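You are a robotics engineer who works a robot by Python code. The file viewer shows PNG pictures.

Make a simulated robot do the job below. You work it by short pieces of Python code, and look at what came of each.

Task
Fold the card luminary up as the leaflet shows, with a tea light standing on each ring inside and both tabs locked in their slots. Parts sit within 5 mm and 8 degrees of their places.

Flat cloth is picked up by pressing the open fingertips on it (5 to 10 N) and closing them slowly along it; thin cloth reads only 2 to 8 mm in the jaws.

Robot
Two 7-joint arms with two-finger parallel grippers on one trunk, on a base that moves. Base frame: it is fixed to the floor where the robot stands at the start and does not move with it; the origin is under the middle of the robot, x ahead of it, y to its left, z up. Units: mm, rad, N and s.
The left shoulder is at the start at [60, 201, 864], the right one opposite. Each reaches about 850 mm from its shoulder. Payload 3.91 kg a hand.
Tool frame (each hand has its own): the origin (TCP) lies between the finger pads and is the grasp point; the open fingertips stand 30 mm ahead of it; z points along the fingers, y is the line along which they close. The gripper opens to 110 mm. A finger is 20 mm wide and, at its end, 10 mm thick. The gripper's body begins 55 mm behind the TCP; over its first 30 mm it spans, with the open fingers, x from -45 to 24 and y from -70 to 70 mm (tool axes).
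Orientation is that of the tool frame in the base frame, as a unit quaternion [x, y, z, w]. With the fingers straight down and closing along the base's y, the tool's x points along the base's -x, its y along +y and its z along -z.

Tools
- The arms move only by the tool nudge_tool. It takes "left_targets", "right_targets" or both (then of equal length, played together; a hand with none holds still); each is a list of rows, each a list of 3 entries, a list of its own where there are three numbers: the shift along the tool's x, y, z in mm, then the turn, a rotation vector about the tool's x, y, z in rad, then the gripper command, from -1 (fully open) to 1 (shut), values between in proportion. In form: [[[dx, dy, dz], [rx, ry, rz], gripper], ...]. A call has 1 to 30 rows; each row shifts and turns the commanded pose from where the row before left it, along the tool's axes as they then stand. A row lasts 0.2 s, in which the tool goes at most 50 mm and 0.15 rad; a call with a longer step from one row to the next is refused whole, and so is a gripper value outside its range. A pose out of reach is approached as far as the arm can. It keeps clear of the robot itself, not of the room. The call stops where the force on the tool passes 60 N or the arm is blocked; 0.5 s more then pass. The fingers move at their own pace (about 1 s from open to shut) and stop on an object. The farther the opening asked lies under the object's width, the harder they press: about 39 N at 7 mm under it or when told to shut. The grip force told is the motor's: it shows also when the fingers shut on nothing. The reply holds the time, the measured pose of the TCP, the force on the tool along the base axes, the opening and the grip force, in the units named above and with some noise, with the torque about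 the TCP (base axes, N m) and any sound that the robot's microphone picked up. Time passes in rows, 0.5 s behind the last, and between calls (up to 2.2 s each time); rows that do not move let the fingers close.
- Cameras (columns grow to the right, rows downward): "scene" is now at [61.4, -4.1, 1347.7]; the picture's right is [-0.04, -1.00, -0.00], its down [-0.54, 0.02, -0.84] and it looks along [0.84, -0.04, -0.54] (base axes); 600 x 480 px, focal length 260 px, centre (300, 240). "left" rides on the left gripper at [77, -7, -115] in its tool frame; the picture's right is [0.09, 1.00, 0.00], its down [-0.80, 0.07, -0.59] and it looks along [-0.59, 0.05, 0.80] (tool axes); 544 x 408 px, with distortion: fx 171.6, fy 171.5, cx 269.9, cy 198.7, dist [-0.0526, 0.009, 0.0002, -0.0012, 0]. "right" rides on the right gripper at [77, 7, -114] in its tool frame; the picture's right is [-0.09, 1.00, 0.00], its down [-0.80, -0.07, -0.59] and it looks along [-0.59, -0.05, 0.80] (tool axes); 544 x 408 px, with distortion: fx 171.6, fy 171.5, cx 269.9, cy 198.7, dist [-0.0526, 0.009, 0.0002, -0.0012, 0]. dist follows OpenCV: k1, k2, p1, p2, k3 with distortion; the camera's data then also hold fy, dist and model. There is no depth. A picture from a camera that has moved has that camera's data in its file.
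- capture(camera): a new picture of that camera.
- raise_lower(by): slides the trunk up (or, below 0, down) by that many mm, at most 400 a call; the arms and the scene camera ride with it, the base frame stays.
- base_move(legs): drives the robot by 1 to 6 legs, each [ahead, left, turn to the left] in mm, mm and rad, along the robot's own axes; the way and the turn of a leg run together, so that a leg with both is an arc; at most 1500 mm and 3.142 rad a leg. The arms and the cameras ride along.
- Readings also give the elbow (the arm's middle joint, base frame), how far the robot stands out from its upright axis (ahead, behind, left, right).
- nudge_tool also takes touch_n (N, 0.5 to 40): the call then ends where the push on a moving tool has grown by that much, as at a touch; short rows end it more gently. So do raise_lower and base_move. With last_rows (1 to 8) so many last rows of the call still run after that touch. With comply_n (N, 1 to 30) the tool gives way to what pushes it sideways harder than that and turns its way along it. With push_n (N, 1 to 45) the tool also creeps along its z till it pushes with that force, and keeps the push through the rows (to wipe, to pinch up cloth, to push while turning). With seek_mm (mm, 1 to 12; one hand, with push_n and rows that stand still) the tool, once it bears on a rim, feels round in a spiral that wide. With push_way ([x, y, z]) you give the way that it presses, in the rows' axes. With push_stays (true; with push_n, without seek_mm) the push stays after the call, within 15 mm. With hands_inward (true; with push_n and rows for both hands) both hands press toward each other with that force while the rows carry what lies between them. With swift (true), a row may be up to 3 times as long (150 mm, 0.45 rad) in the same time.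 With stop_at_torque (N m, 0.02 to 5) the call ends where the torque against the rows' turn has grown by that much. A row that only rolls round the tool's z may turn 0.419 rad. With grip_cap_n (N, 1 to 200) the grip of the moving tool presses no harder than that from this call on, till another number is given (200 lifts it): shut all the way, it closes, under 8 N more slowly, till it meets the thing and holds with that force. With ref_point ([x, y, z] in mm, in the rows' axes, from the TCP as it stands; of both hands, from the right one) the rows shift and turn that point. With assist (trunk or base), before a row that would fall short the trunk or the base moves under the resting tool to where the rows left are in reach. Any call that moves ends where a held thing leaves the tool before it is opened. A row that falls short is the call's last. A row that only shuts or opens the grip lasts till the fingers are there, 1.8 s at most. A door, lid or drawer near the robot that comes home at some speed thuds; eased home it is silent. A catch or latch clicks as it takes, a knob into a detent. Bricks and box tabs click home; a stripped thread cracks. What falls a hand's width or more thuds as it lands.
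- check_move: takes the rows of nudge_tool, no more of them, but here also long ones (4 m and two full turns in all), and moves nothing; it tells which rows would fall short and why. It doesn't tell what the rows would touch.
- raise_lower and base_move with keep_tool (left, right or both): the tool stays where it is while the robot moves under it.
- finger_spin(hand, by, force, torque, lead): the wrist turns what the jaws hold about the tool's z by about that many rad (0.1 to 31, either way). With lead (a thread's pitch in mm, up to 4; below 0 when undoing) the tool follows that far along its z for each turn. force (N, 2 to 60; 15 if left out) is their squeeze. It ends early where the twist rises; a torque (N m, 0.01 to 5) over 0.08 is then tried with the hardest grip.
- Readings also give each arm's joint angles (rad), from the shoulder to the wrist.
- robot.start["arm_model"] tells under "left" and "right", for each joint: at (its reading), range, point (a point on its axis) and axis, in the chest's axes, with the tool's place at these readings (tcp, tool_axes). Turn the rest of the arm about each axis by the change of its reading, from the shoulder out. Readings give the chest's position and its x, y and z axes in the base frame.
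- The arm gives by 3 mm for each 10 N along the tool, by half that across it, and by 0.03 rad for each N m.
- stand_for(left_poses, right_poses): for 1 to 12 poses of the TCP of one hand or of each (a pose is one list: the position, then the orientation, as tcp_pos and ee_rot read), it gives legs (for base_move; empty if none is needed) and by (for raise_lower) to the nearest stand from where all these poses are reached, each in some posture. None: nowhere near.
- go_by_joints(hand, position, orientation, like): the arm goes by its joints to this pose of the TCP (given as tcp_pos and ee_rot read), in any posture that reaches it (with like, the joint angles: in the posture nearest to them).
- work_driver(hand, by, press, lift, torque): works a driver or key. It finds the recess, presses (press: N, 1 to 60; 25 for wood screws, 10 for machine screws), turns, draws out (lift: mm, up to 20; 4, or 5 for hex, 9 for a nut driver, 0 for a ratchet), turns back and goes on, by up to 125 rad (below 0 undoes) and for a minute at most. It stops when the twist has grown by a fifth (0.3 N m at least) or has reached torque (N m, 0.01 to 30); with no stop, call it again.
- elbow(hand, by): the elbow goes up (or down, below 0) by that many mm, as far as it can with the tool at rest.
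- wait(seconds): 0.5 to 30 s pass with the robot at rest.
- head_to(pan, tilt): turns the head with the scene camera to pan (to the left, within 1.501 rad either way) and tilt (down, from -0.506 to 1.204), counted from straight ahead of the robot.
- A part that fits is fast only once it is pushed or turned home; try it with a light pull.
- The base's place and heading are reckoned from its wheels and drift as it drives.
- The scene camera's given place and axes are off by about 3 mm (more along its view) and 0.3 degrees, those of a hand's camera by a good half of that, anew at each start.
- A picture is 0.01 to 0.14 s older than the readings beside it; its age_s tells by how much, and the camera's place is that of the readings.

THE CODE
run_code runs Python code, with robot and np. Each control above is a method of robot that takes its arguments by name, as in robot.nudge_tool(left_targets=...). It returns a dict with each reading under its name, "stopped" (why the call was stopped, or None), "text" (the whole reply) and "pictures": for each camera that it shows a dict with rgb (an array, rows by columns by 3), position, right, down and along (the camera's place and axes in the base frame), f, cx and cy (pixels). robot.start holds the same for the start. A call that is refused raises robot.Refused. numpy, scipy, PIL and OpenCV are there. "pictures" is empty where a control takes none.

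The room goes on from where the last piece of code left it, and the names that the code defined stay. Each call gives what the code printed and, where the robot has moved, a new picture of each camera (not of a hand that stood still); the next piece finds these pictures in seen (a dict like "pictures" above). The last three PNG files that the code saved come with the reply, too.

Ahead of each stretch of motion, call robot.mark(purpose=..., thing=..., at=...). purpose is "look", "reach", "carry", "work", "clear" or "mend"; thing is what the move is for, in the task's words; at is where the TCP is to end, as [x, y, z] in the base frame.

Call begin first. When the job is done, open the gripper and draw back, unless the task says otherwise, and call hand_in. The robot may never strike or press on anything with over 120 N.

Request:
begin()

```text
The code runs in /workdir/runs/start0.
t: 0.0
left_tcp_pos: [429.7, 122.1, 1094.2]
left_ee_rot: [-0.001, 1.0, 0.0, 0.0]
left_force: [-0.4, 0.3, 0.5]
left_ft_torque: [0.0, 0.01, 0.04]
left_opening: 110.0
left_grip_force: 0.0
left_joint angles: [-0.51, 0.386, 0.07, 0.963, -0.346, 1.969, 0.469]
left_elbow: [171.6, 251.4, 1180.3]
right_tcp_pos: [401.2, -191.6, 1107.5]
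right_ee_rot: [0.0, 1.0, 0.001, 0.0]
right_force: [-0.1, -0.2, -0.5]
right_ft_torque: [0.01, 0.0, -0.02]
right_opening: 109.8
right_grip_force: 0.1
right_joint angles: [-0.307, 0.236, 0.195, 1.044, -0.389, 2.011, 0.358]
right_elbow: [135.1, -291.6, 1175.7]
trunk travel left (down, up): [-308.0, 282.0]
robot x, y, heading: [1.9, -3.0, -0.0]
stands out: [480.0, 287.0, 328.0, 368.0]
chest position: [1.3, 0.2, 863.2]
chest axes: [[1.0, 0.0, -0.0016], [0.0, 1.0, 0.0002], [0.0016, -0.0002, 1.0]]
head pan, tilt: [-0.044, 0.565]
at 0 s; pictures: scene, right, left
```

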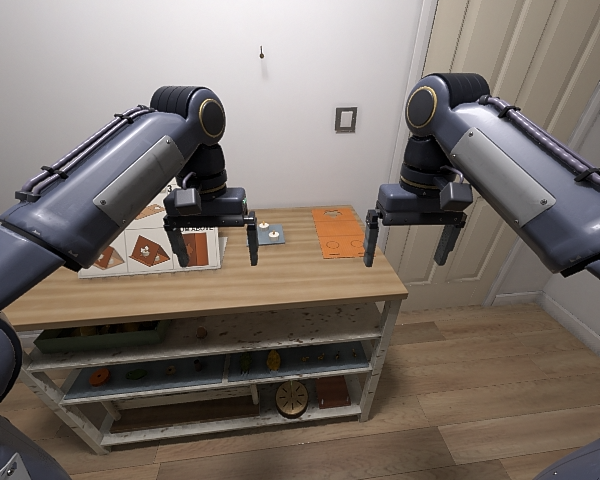

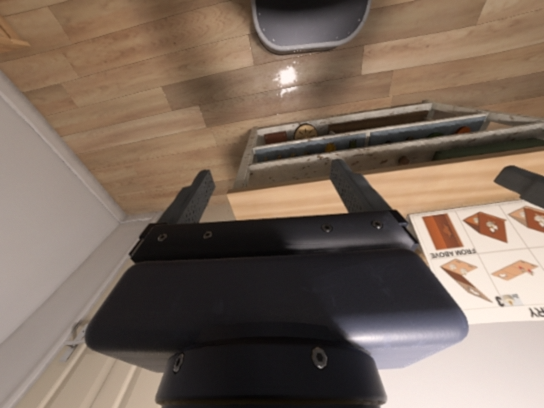

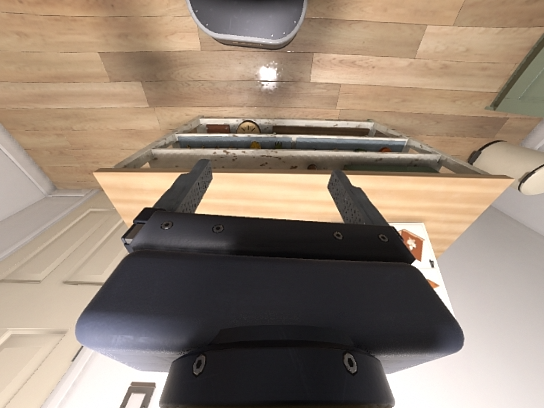

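```python
from PIL import Image
import cv2
print(robot.start.keys())
print(robot.start['arm_model'])
P=robot.start['pictures']
for k,v in P.items():
    print(k,{a:(b if a!='rgb' else b.shape) for a,b in v.items()})
def crop(p,box,s,name,rot=0):
    im=Image.fromarray(p['rgb']).crop(box)
    im=im.resize((int(im.width*s),int(im.height*s)),Image.BICUBIC)
    if rot: im=im.rotate(rot,expand=True)
    im.save(name)
crop(P['scene'],(60,170,400,310),4,'a.png')
crop(P['right'],(400,180,544,340),6,'b.png',180)
print([m for m in dir(robot) if not m.startswith('_')])
```

```text
dict_keys(['stopped', 'text', 't', 'left_tcp_pos', 'left_ee_rot', 'left_force', 'left_ft_torque', 'left_opening', 'left_grip_force', 'left_joint angles', 'left_elbow', 'right_tcp_pos', 'right_ee_rot', 'right_force', 'right_ft_torque', 'right_opening', 'right_grip_force', 'right_joint angles', 'right_elbow', 'trunk travel left (down, up)', 'robot x, y, heading', 'stands out', 'chest position', 'chest axes', 'head pan, tilt', 'pictures', 'arm_model'])
{'left': {'at': [-0.51016, 0.38502, 0.06894, 0.96272, -0.34592, 1.96908, 0.46932], 'range': [[-2.25147, 2.25147], [-1.46608, 2.05949], [-2.56563, 2.56563], [0.03491, 2.6529], [-2.86234, 2.86234], [-2.00713, 2.00713], [-3.00197, 3.00197]], 'point': [[58.9, 146.4, -150.9], [58.6, 201.6, 0.3], [91.7, 216.3, 95.0], [168.9, 250.8, 316.0], [250.9, 209.2, 354.9], [425.1, 120.8, 437.6], [425.3, 120.8, 367.6]], 'axis': [[-0.0015, 0.3431, 0.9393], [0.4888, 0.8197, -0.2986], [-0.3263, -0.1457, -0.934], [0.5435, 0.7795, -0.3114], [-0.8212, 0.4167, -0.3899], [0.4522, 0.8919, 0.0009], [-0.0024, 0.0002, 1.0]], 'slides': [False, False, False, False, False, False, False], 'tcp': [425.6, 120.7, 232.6], 'tool_axes': [[-1.0, -0.0001, -0.0024], [-0.0001, 1.0, -0.0002], [0.0024, -0.0002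, -1.0]]}, 'right': {'at': [-0.30631, 0.23562, 0.19495, 1.04318, -0.38991, 2.00992, 0.35832], 'range': [[-2.25147, 2.25147], [-1.46608, 2.05949], [-2.56563, 2.56563], [0.03491, 2.6529], [-2.86234, 2.86234], [-2.00713, 2.00713], [-3.00197, 3.00197]], 'point': [[58.9, -146.1, -150.8], [58.6, -201.2, 0.4], [81.1, -228.3, 95.5], [133.4, -291.5, 317.4], [217.9, -259.9, 360.0], [397.6, -192.7, 450.7], [397.8, -192.7, 380.7]], 'axis': [[0.0015, 0.3427, -0.9395], [-0.3021, 0.8957, 0.3263], [0.2212, -0.2671, 0.938], [-0.476, 0.8098, 0.3429], [0.8468, 0.3168, 0.4273], [-0.35, 0.9367, -0.0009], [0.0025, -0.0001, -1.0]], 'slides': [False, False, False, False, False, False, False], 'tcp': [398.1, -192.7, 245.7], 'tool_axes': [[-1.0, 0.0007, -0.0025], [0.0007, 1.0, -0.0001], [0.0025, -0.0001, -1.0]]}}
scene {'position': array([  61.4,   -4.1, 1347.7]), 'right': array([-4.290e-02, -9.991e-01, -1.000e-04]), 'down': array([-0.5365,  0.0232, -0.8436]), 'along': array([ 0.8428, -0.0361, -0.537 ]), 'f': 259.8, 'cx': 300.0, 'cy': 240.0, 'age_s': 0.042, 'rgb': (480, 600, 3)}
right {'position': array([ 325.1, -185.1, 1221.7]), 'right': array([ 8.810e-02,  9.962e-01, -8.000e-04]), 'down': array([ 0.8015, -0.0703,  0.5939]), 'along': array([ 0.5915, -0.053 , -0.8045]), 'f': 171.6, 'cx': 269.9, 'cy': 198.7, 'fy': 171.5, 'dist': array([-0.0526,  0.009 ,  0.0002, -0.0012,  0.    ]), 'model': 'radial', 'age_s': 0.029, 'rgb': (408, 544, 3)}
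left {'position': array([ 353.1,  113.8, 1211. ]), 'right': array([-0.0894,  0.996 ,  0.0012]), 'down': array([0.8008, 0.0712, 0.5946]), 'along': array([ 0.5921,  0.0542, -0.8041]), 'f': 171.6, 'cx': 269.9, 'cy': 198.7, 'fy': 171.5, 'dist': array([-0.0526,  0.009 ,  0.0002, -0.0012,  0.    ]), 'model': 'radial', 'age_s': 0.03, 'rgb': (408, 544, 3)}
['Refused', 'start']
at 0 s; pictures: a.png, b.png
```

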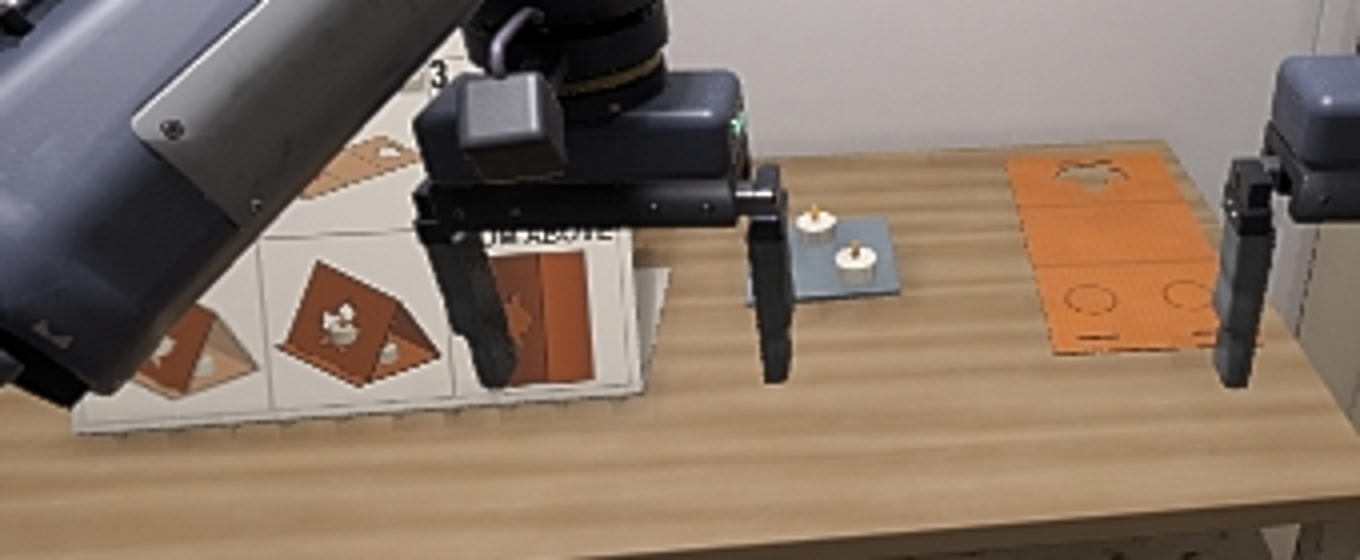

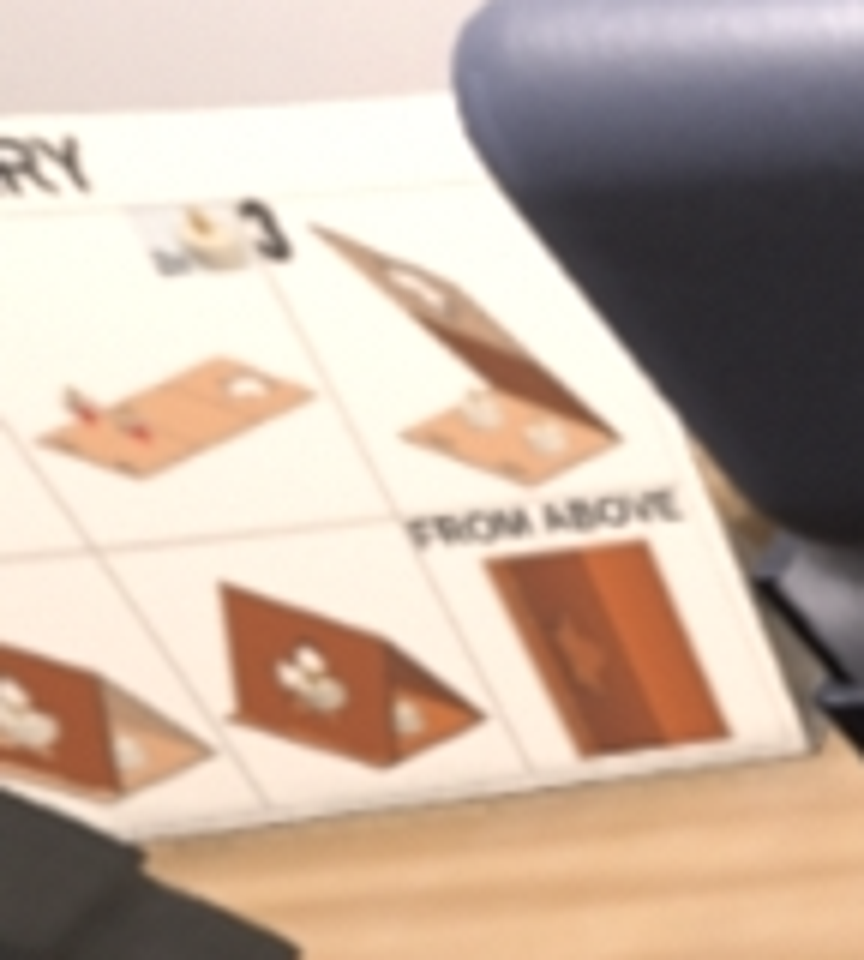

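```python
from scipy.spatial.transform import Rotation as Rot
np.set_printoptions(precision=3,suppress=True,linewidth=160)
def ray(p,u,v):
    if 'dist' in p:
        K=np.array([[p['f'],0,p['cx']],[0,p['fy'],p['cy']],[0,0,1]])
        xy=cv2.undistortPointsIter(np.array([[[u,v]]],float),K,np.array(p['dist']),None,None,(3,50,1e-9))[0,0]
    else: xy=[(u-p['cx'])/p['f'],(v-p['cy'])/p['f']]
    d=xy[0]*np.array(p['right'])+xy[1]*np.array(p['down'])+np.array(p['along'])
    return np.array(p['position'],float),d/np.linalg.norm(d)
def onz(p,u,v,z):
    o,d=ray(p,u,v); return o+d*(z-o[2])/d[2]
def tri(obs):
    A=np.zeros((3,3));b=np.zeros(3);L=[]
    for p,u,v in obs:
        o,d=ray(p,u,v);M=np.eye(3)-np.outer(d,d);A+=M;b+=M@o;L.append((M,o))
    x=np.linalg.solve(A,b)
    return x,[round(float(np.linalg.norm(M@(x-o))),1) for M,o in L]
def proj(p,X):
    X=np.atleast_2d(np.array(X,float))-p['position']
    c=np.stack([X@p['right'],X@p['down'],X@p['along']],1)
    if 'dist' in p:
        K=np.array([[p['f'],0,p['cx']],[0,p['fy'],p['cy']],[0,0,1]])
        return cv2.projectPoints(c,np.zeros(3),np.zeros(3),K,np.array(p['dist']))[0][:,0]
    return np.stack([p['cx']+p['f']*c[:,0]/c[:,2],p['cy']+p['f']*c[:,1]/c[:,2]],1)
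print(tri([(P['scene'],408,293),(P['left'],94,171),(P['right'],227,194)]))
x,_=tri([(P['scene'],408,293),(P['left'],94,171),(P['right'],227,194)])
z=x[2]
for n,uv in dict(c1=(323.5,258),c2=(311.5,209),c3=(350,208),t1=(264,226),t2=(274,235),back=(352,205),leafL=(79,278),leafR=(221,269)).items():
    print(n,onz(P['scene'],*uv,z))
print(onz(P['left'],514,179,z))
print(onz(P['scene'],366,420,0),onz(P['scene'],105,453,0))
```

```text
(array([ 594.097, -334.497,  817.941]), [2.8, 1.8, 1.5])
c1 [ 774.69  -115.189  817.941]
c2 [1160.048 -104.982  817.941]
c3 [1162.997 -286.941  817.941]
t1 [1007.322  104.857  817.941]
t2 [933.645  60.437 817.941]
back [1195.68  -303.407  817.941]
leafL [703.894 651.521 817.941]
leafR [729.507 222.78  817.941]
[511.662 824.659 817.941]
[ 614.408 -333.169   -0.   ] [538.742 799.788   0.   ]
at 0 s; pictures: none, as the robot has not moved
```

```python
def cap(cam,n=4):
    ps=[robot.capture(camera=cam)['pictures'][cam] for i in range(n)]
    p=dict(ps[-1]); p['rgb']=np.mean([q['rgb'] for q in ps],0).round().astype(np.uint8)
    for k in ['position','right','down','along']: p[k]=np.mean([q[k] for q in ps],0)
    return p
S0=cap('scene',6)
crop(S0,(290,190,410,280),10,'a.png')
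crop(S0,(0,0,600,480),2,'b.png')
for z in (0,100,200,300): print(onz(P['left'],247,47,z),onz(P['right'],305,53,z))
r=robot.capture(camera='scene'); print(r['text'])
```

```text
[234.198 -19.298   0.   ] [235.252  18.913   0.   ]
[244.016  -8.308 100.   ] [242.607   2.214 100.   ]
[253.835   2.683 200.   ] [249.961 -14.485 200.   ]
[263.653  13.674 300.   ] [257.315 -31.184 300.   ]
taken
at 0 s; pictures: a.png, b.png
```

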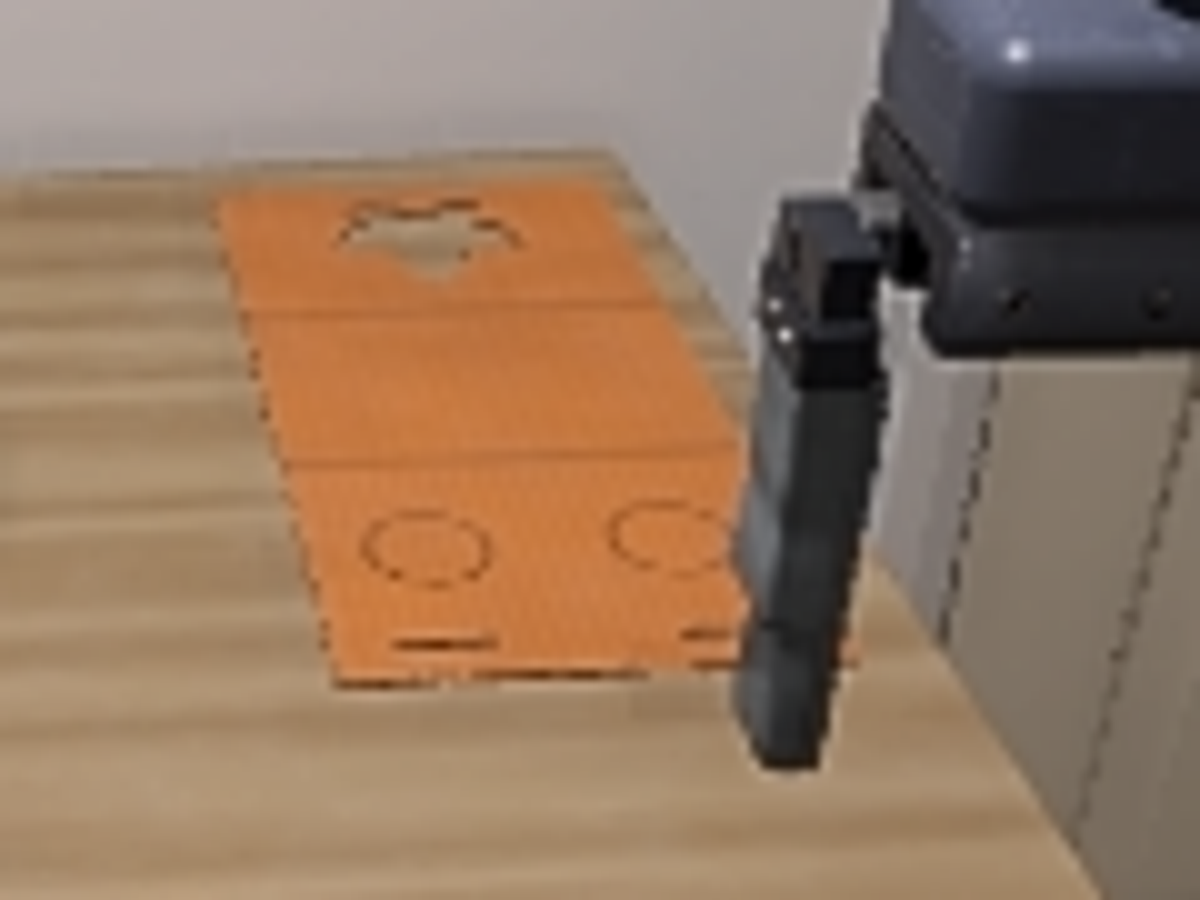

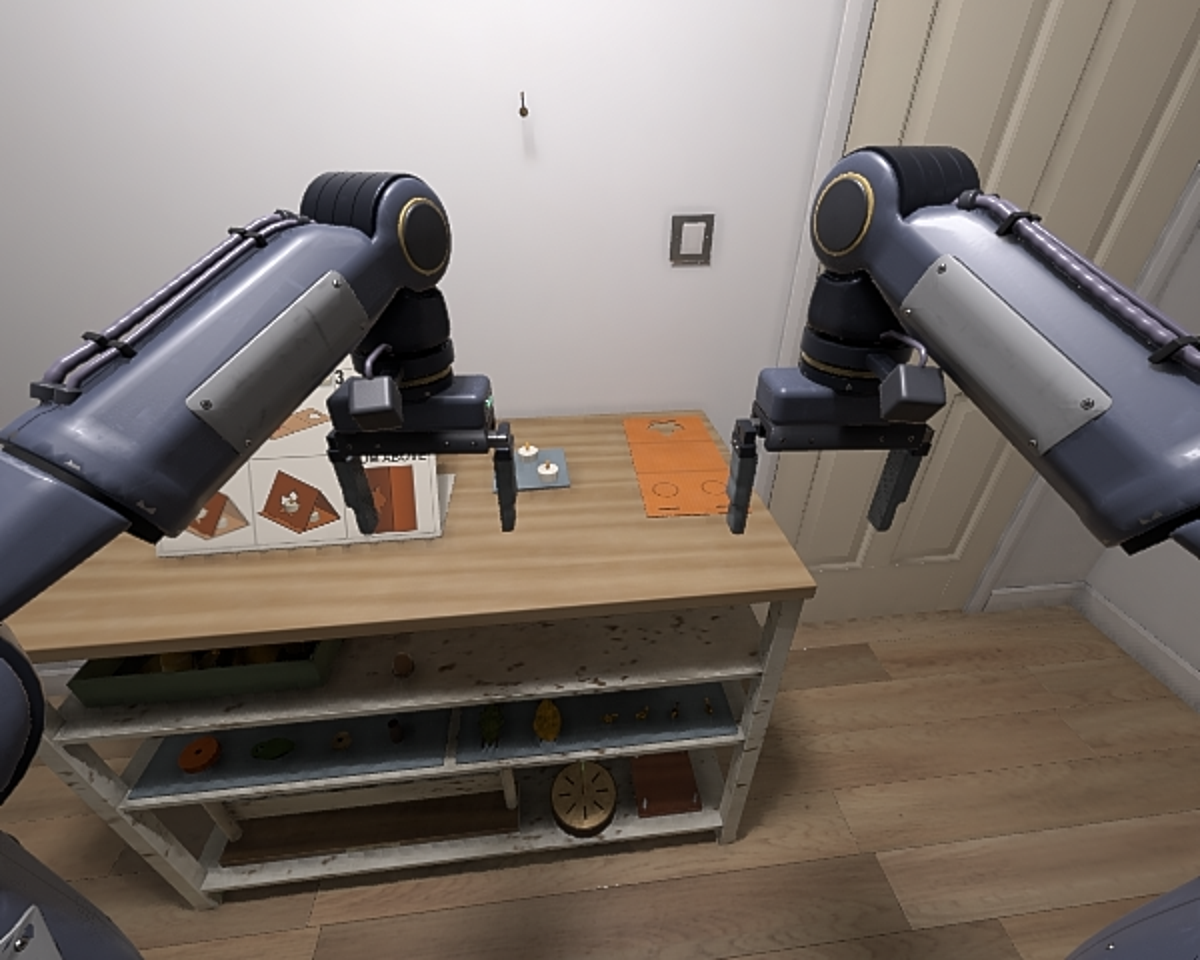

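```python
robot.mark(purpose="reach",thing="tea light",at=[906,58,860])
r=robot.raise_lower(by=220)
print(r['text'])
S1=cap('scene',6)
crop(S1,(80,200,260,350),7,'a.png')
R1=cap('right',4); L1=cap('left',4)
crop(R1,(340,120,544,300),6,'b.png',180)
crop(L1,(300,140,504,320),6,'c.png',180)
```

```text
t: 3.1
left_tcp_pos: [429.3, 120.3, 1314.0]
left_ee_rot: [-0.001, 1.0, 0.0, -0.001]
left_force: [0.0, -0.1, -0.7]
left_ft_torque: [0.01, 0.01, 0.02]
left_opening: 110.0
left_grip_force: 0.1
left_joint angles: [-0.51, 0.386, 0.07, 0.962, -0.346, 1.97, 0.471]
left_elbow: [171.8, 251.6, 1396.7]
right_tcp_pos: [401.7, -192.6, 1327.7]
right_ee_rot: [0.001, 1.0, 0.001, -0.001]
right_force: [0.5, 0.0, 0.3]
right_ft_torque: [0.05, -0.01, 0.01]
right_opening: 109.8
right_grip_force: 0.0
right_joint angles: [-0.309, 0.234, 0.188, 1.044, -0.387, 2.011, 0.356]
right_elbow: [134.2, -293.0, 1398.9]
trunk travel left (down, up): [-528.0, 62.0]
robot x, y, heading: [1.9, -3.0, -0.0]
stands out: [480.0, 287.0, 328.0, 368.0]
chest position: [1.7, -0.8, 1083.3]
chest axes: [[1.0, 0.0, -0.0017], [0.0, 1.0, 0.0002], [0.0017, -0.0002, 1.0]]
head pan, tilt: [-0.044, 0.565]
at 3 s; pictures: scene, right, left, a.png, b.png, c.png
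```

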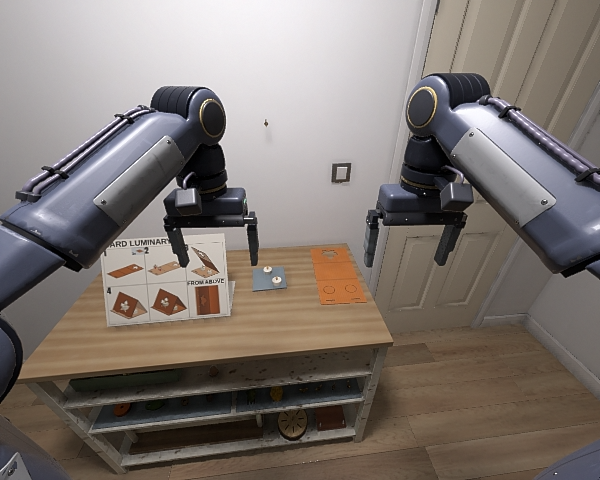

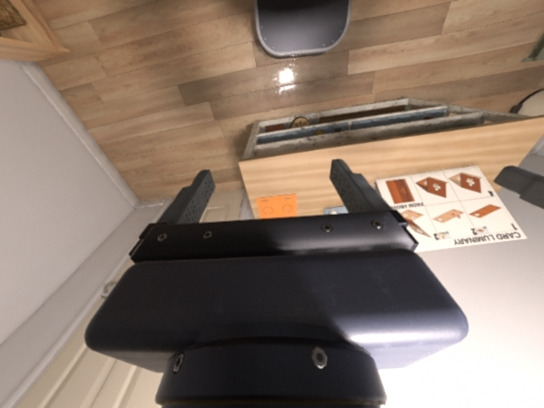

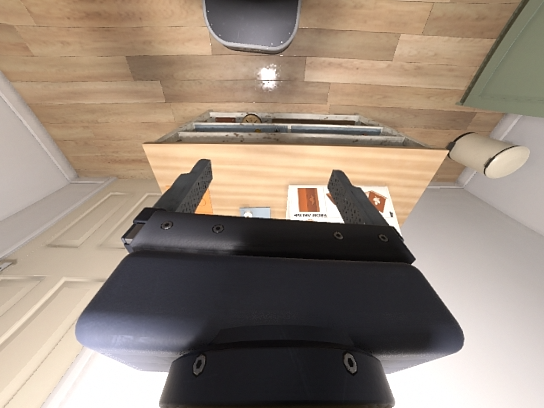

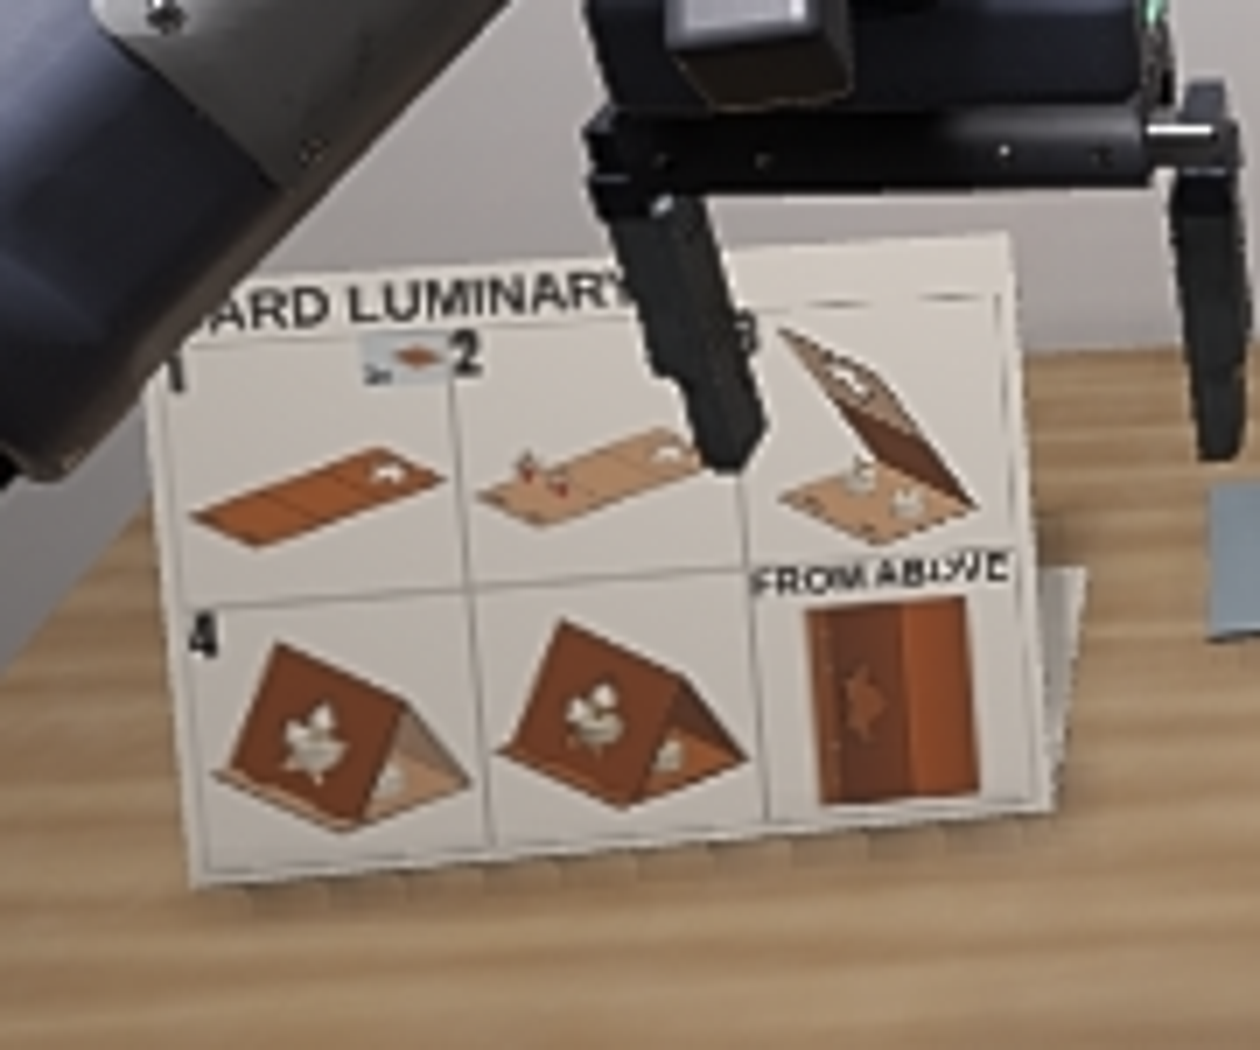

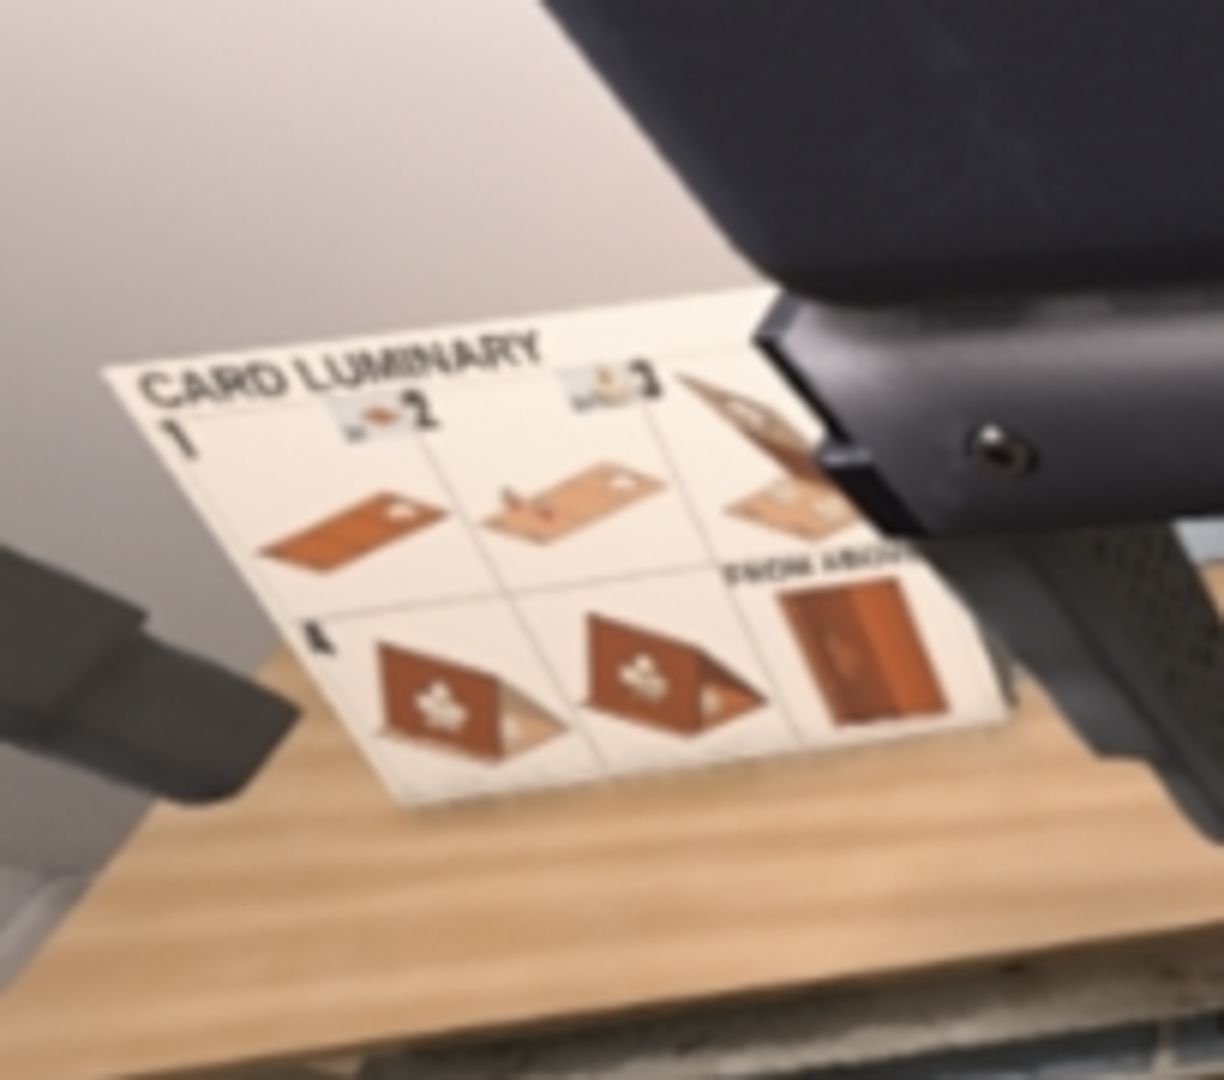

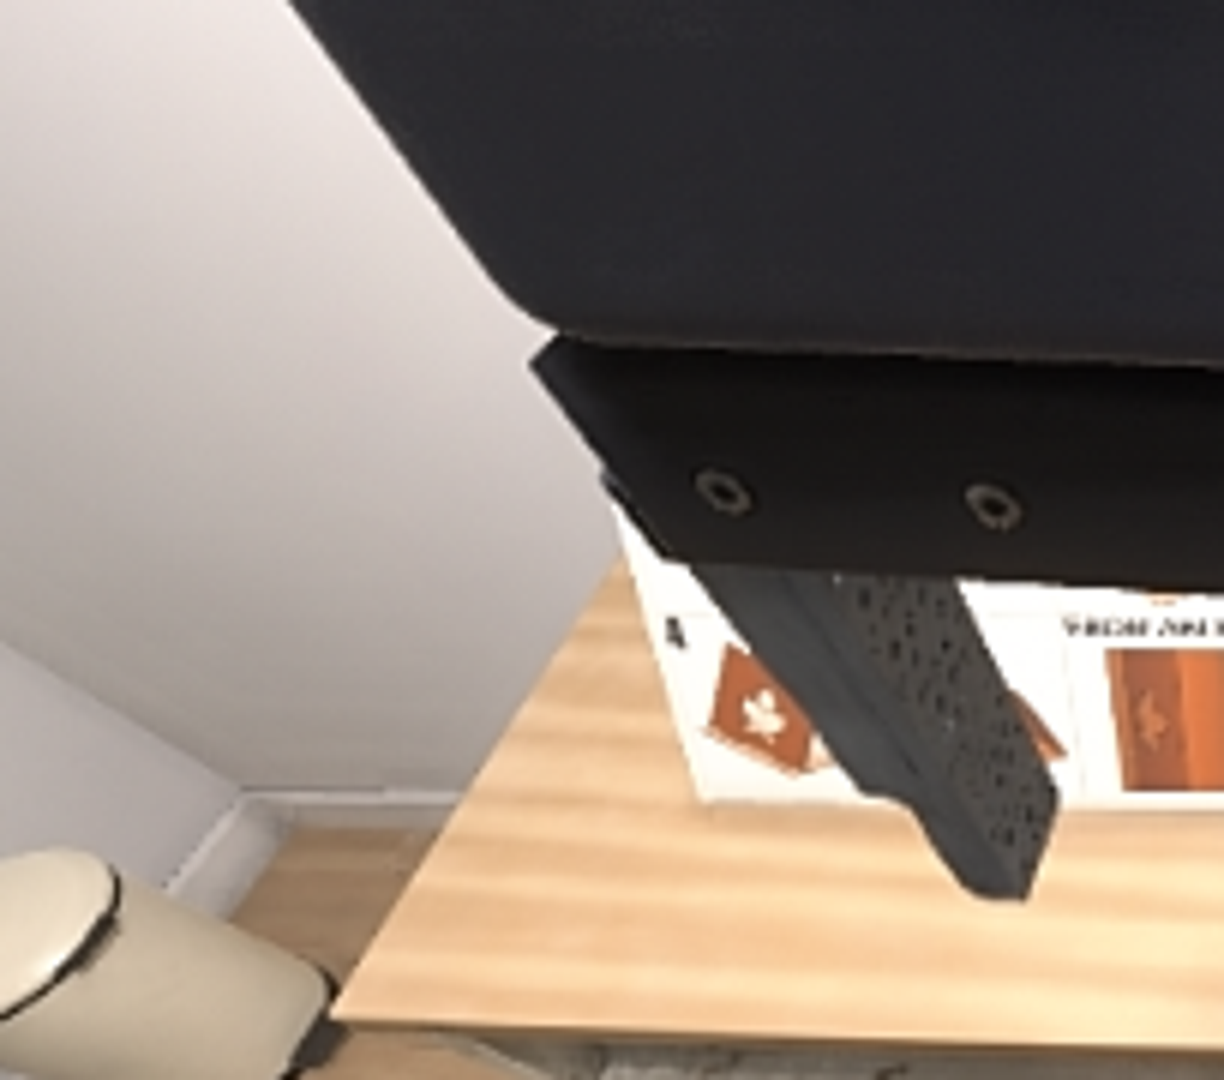

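```python
def ortho(p,z,x0,x1,y0,y1,s,name=None,grid=50):
    # top view: up = +x, left = +y
    W=int((y1-y0)*s);H=int((x1-x0)*s)
    yy=y1-(np.arange(W)+.5)/s; xx=x1-(np.arange(H)+.5)/s
    X=np.stack([np.repeat(xx,W),np.tile(yy,H),np.full(W*H,z)],1)
    uv=fproj(p,X).reshape(H,W,2).astype(np.float32)-PO
    im=cv2.remap(p['rgb'],uv[...,0],uv[...,1],cv2.INTER_CUBIC)
    raw=im.copy()
    if grid:
        for x in range(int(np.ceil(x0/grid))*grid,int(x1),grid):
            v=int((x1-x)*s); cv2.putText(im,str(x),(2,v-2),0,0.4,(0,0,255),1)
            for y in range(int(np.ceil(y0/grid))*grid,int(y1),grid):
                u=int((y1-y)*s); cv2.drawMarker(im,(u,v),(0,0,255),cv2.MARKER_CROSS,7,1)
        for y in range(int(np.ceil(y0/grid))*grid,int(y1),grid):
            u=int((y1-y)*s); cv2.putText(im,str(y),(u-12,12),0,0.4,(0,0,255),1)
    if name: Image.fromarray(im).save(name)
    return im if name is None and grid else raw
PO=0.5
def fproj(p,X):
    X=np.atleast_2d(np.array(X,float))-p['position']
    zz=X@p['along']; a=X@p['right']/zz; b=X@p['down']/zz
    if 'dist' in p:
        k1,k2,p1,p2,k3=p['dist']; r2=a*a+b*b; g=1+k1*r2+k2*r2*r2
        a,b=a*g+2*p1*a*b+p2*(r2+2*a*a), b*g+p1*(r2+2*b*b)+2*p2*a*b
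    uv=np.stack([p['cx']+p['f']*a,p['cy']+p.get('fy',p['f'])*b],1)
    uv[zz<=0]=-100
    return uv
ims=[ortho(p,818,550,1250,-400,200,1.0) for p in (S0,S1,R1)]
Image.fromarray(np.hstack(ims)).save('a.png')
crop(S1,(240,235,380,315),10,'b.png')
ortho(S1,0,-100,1500,-1900,900,0.5,'c.png',200);
```

```text
at 3 s; pictures: a.png, b.png, c.png
```

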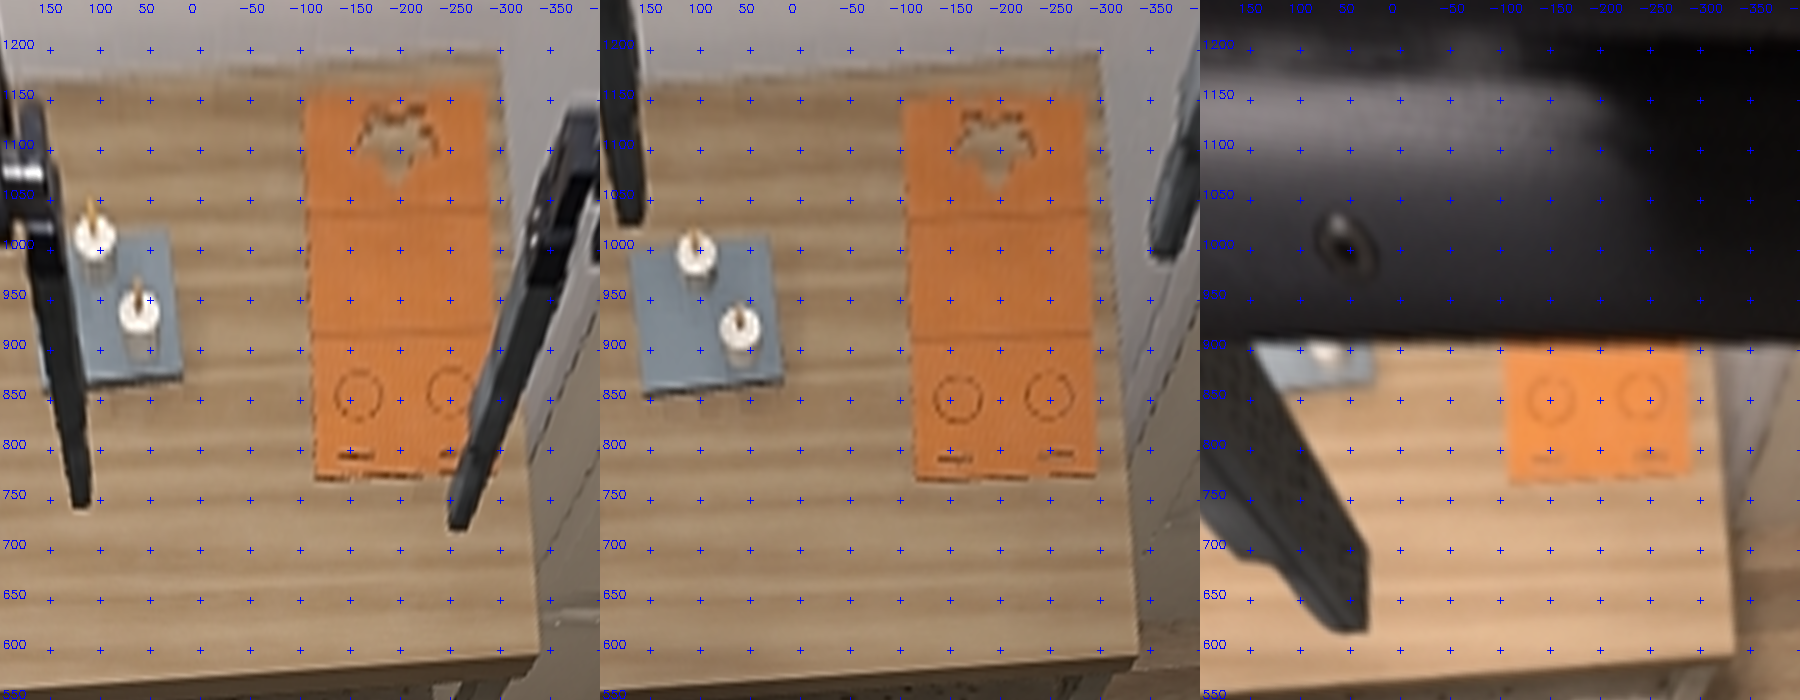

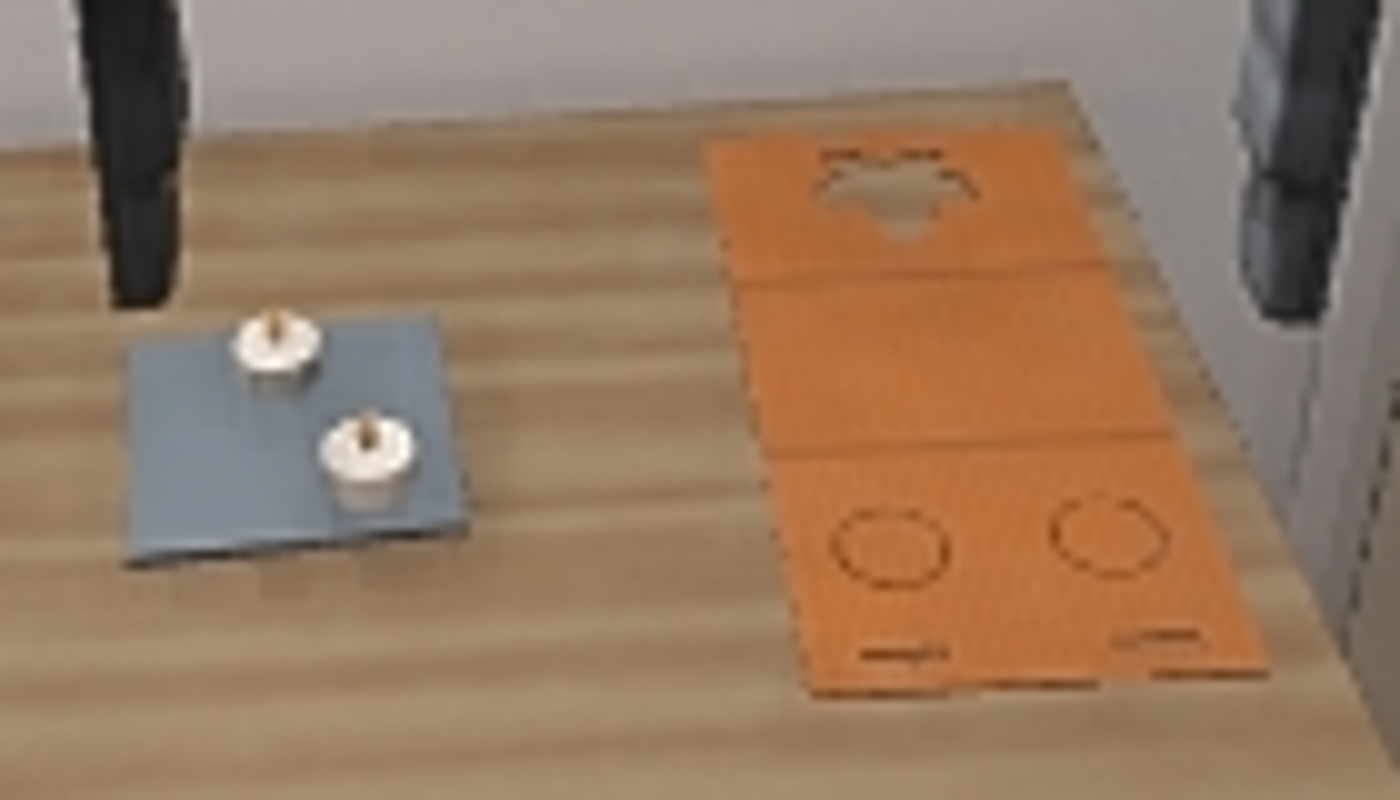

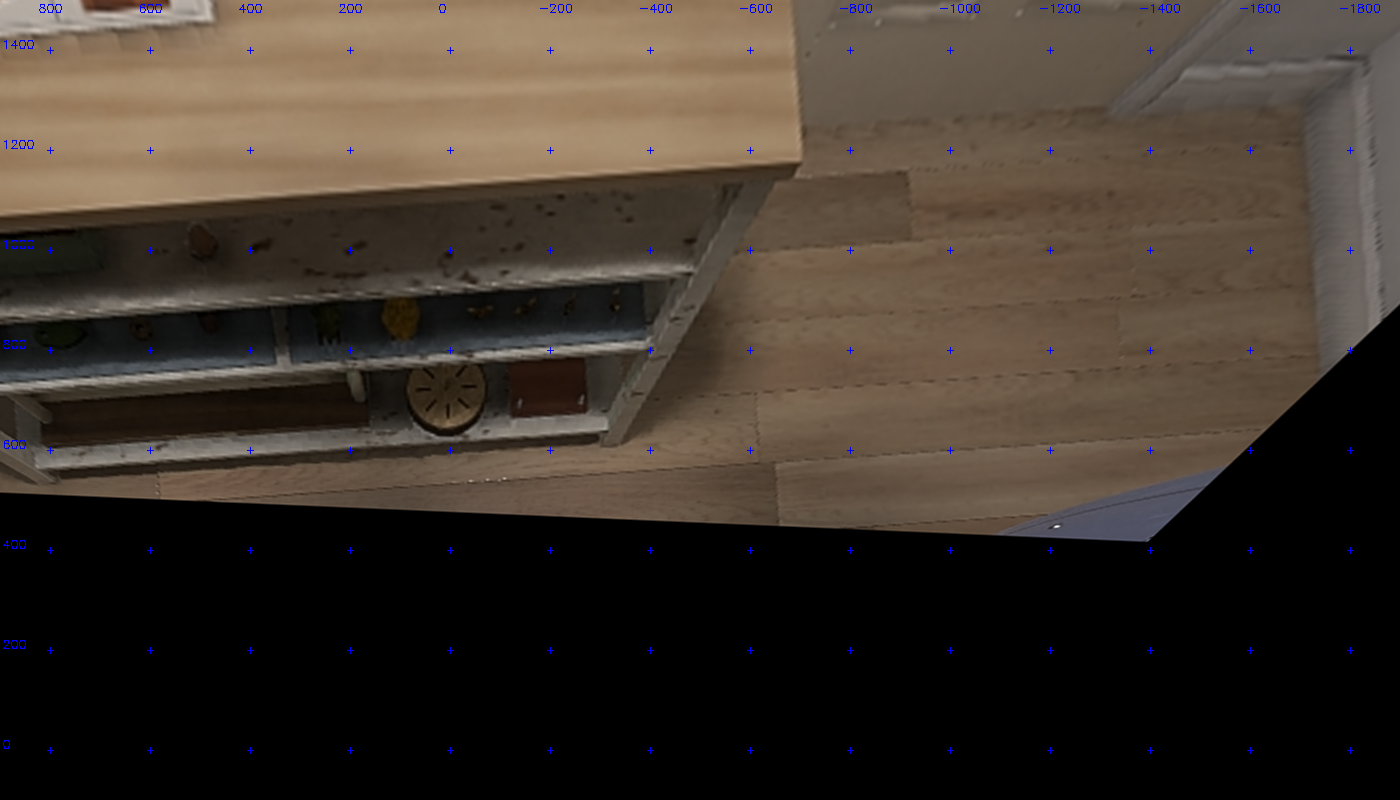

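```python
from scipy.optimize import least_squares
AM=robot.start['arm_model']
def rv(a): return Rot.from_rotvec(a).as_matrix()
def Rz(a): return rv([0,0,a])
def rod(k,a):
    K=np.array([[0,-k[2],k[1]],[k[2],0,-k[0]],[-k[1],k[0],0]]); return np.eye(3)+np.sin(a)*K+(1-np.cos(a))*K@K
M={h:dict(at=np.array(AM[h]['at']),rng=np.array(AM[h]['range']),pt=np.array(AM[h]['point']),ax=np.array([np.array(a)/np.linalg.norm(a) for a in AM[h]['axis']]),tcp=np.array(AM[h]['tcp']),R=Rot.from_matrix(np.array(AM[h]['tool_axes']).T).as_matrix()) for h in AM}
def fk(h,q,full=False):
    m=M[h];R=np.eye(3);t=np.zeros(3);pts=[];axs=[]
    for i in range(7):
        pts.append(R@m['pt'][i]+t);axs.append(R@m['ax'][i])
        Ri=rod(m['ax'][i],q[i]-m['at'][i]); ti=m['pt'][i]-Ri@m['pt'][i]
        t=R@ti+t;R=R@Ri
    p=R@m['tcp']+t;Rt=R@m['R']
    return (p,Rt,np.array(pts),np.array(axs)) if full else (p,Rt)
def chest(x,y,hd,z): return np.array([x,y,z],float),Rz(hd)
def ik(h,p,R,ch,q0,margin=0.08,it=120,cen=0.05):
    c,C=ch;p=C.T@(np.array(p)-c);R=C.T@R;m=M[h];lo=m['rng'][:,0]+margin;hi=m['rng'][:,1]-margin
    lo=lo.copy();lo[3]=0.3
    q=np.clip(np.array(q0,float),lo,hi);mid=(lo+hi)/2;half=(hi-lo)/2
    for k in range(it):
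        pp,RR,pts,axs=fk(h,q,True)
        e=np.r_[(p-pp)/300,Rot.from_matrix(R@RR.T).as_rotvec()]
        if np.linalg.norm(e)<5e-4 and k>8: break
        J=np.vstack([np.cross(axs,pp-pts).T/300,axs.T])
        w=np.ones(7)
        for _ in range(2):
            Jw=J*w; Ji=Jw.T@np.linalg.inv(Jw@Jw.T+2e-3*np.eye(6))
            dq=Ji@e
            if k<8: dq=dq+w*((np.eye(7)-Ji@Jw)@(-cen*((q-mid)/half)**5*3))
            bad=((q+dq>hi)&(q>=hi-1e-6))|((q+dq<lo)&(q<=lo+1e-6))
            if not bad.any(): break
            w[bad]=0
        n=np.abs(dq).max()
        if n>0.3: dq*=0.3/n
        q=np.clip(q+dq,lo,hi)
    pp,RR=fk(h,q)
    return q,np.linalg.norm(p-pp),np.linalg.norm(Rot.from_matrix(R@RR.T).as_rotvec())
def RT(z,y):
    z=np.array(z,float);z/=np.linalg.norm(z);y=np.array(y,float);y-=z*(y@z);y/=np.linalg.norm(y);return np.stack([np.cross(y,z),y,z],1)
def Rdown(yaw,tilt):
    # fingers down, leaning ahead (along yaw) by tilt; camera on the near/under side
    return Rz(yaw)@RT([np.sin(tilt),0,-np.cos(tilt)],[0,1,0])
d2r=np.pi/180
print(fk('left',r['left_joint angles'])[0]+r['chest position'])
for h in M:
    pt=M[h]['pt'];print(np.linalg.norm(pt[3]-pt[1]),np.linalg.norm(pt[5]-pt[3]))
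    for e in (0.035,0.1,0.2,0.3,0.5,1,2.65):
        q=M[h]['at'].copy();q[3]=e;_,_,pts,_=fk(h,q,True);print(e,np.linalg.norm(pts[5]-pts[1]).round(),end='; ')
print()
print(tri([(S0,264,225.7),(S1,267.6,269.3)]),tri([(S0,274,234.7),(S1,276.7,279.8)]))
for z in (100,200,300):
    print(z,[onz(L1,*uv,z)[:2].round() for uv in [(203,0),(206,25),(225,47),(250,52),(280,52),(297,33),(301,0)]])
```

```text
[ 427.287  119.577 1315.825]
338.01363877808245 311.96954979612997
0.035 650.0; 0.1 649.0; 0.2 647.0; 0.3 643.0; 0.5 630.0; 1 571.0; 2.65 160.0; 337.99131645650306 311.9807205581781
0.035 650.0; 0.1 649.0; 0.2 647.0; 0.3 643.0; 0.5 630.0; 1 571.0; 2.65 160.0; 
(array([963.948, 100.012, 843.575]), [0.3, 0.3]) (array([890.324,  57.452, 845.545]), [0.3, 0.3])
100 [array([  39., -272.]), array([ 139., -267.]), array([ 231., -164.]), array([243., -15.]), array([227., 166.]), array([130., 253.]), array([ -7., 252.])]
200 [array([  62., -243.]), array([ 155., -239.]), array([ 240., -143.]), array([251.,  -5.]), array([236., 162.]), array([147., 243.]), array([ 20., 241.])]
300 [array([  86., -214.]), array([ 171., -210.]), array([ 249., -123.]), array([260.,   4.]), array([246., 158.]), array([163., 232.]), array([ 48., 231.])]
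at 3 s; pictures: none, as the robot has not moved
```

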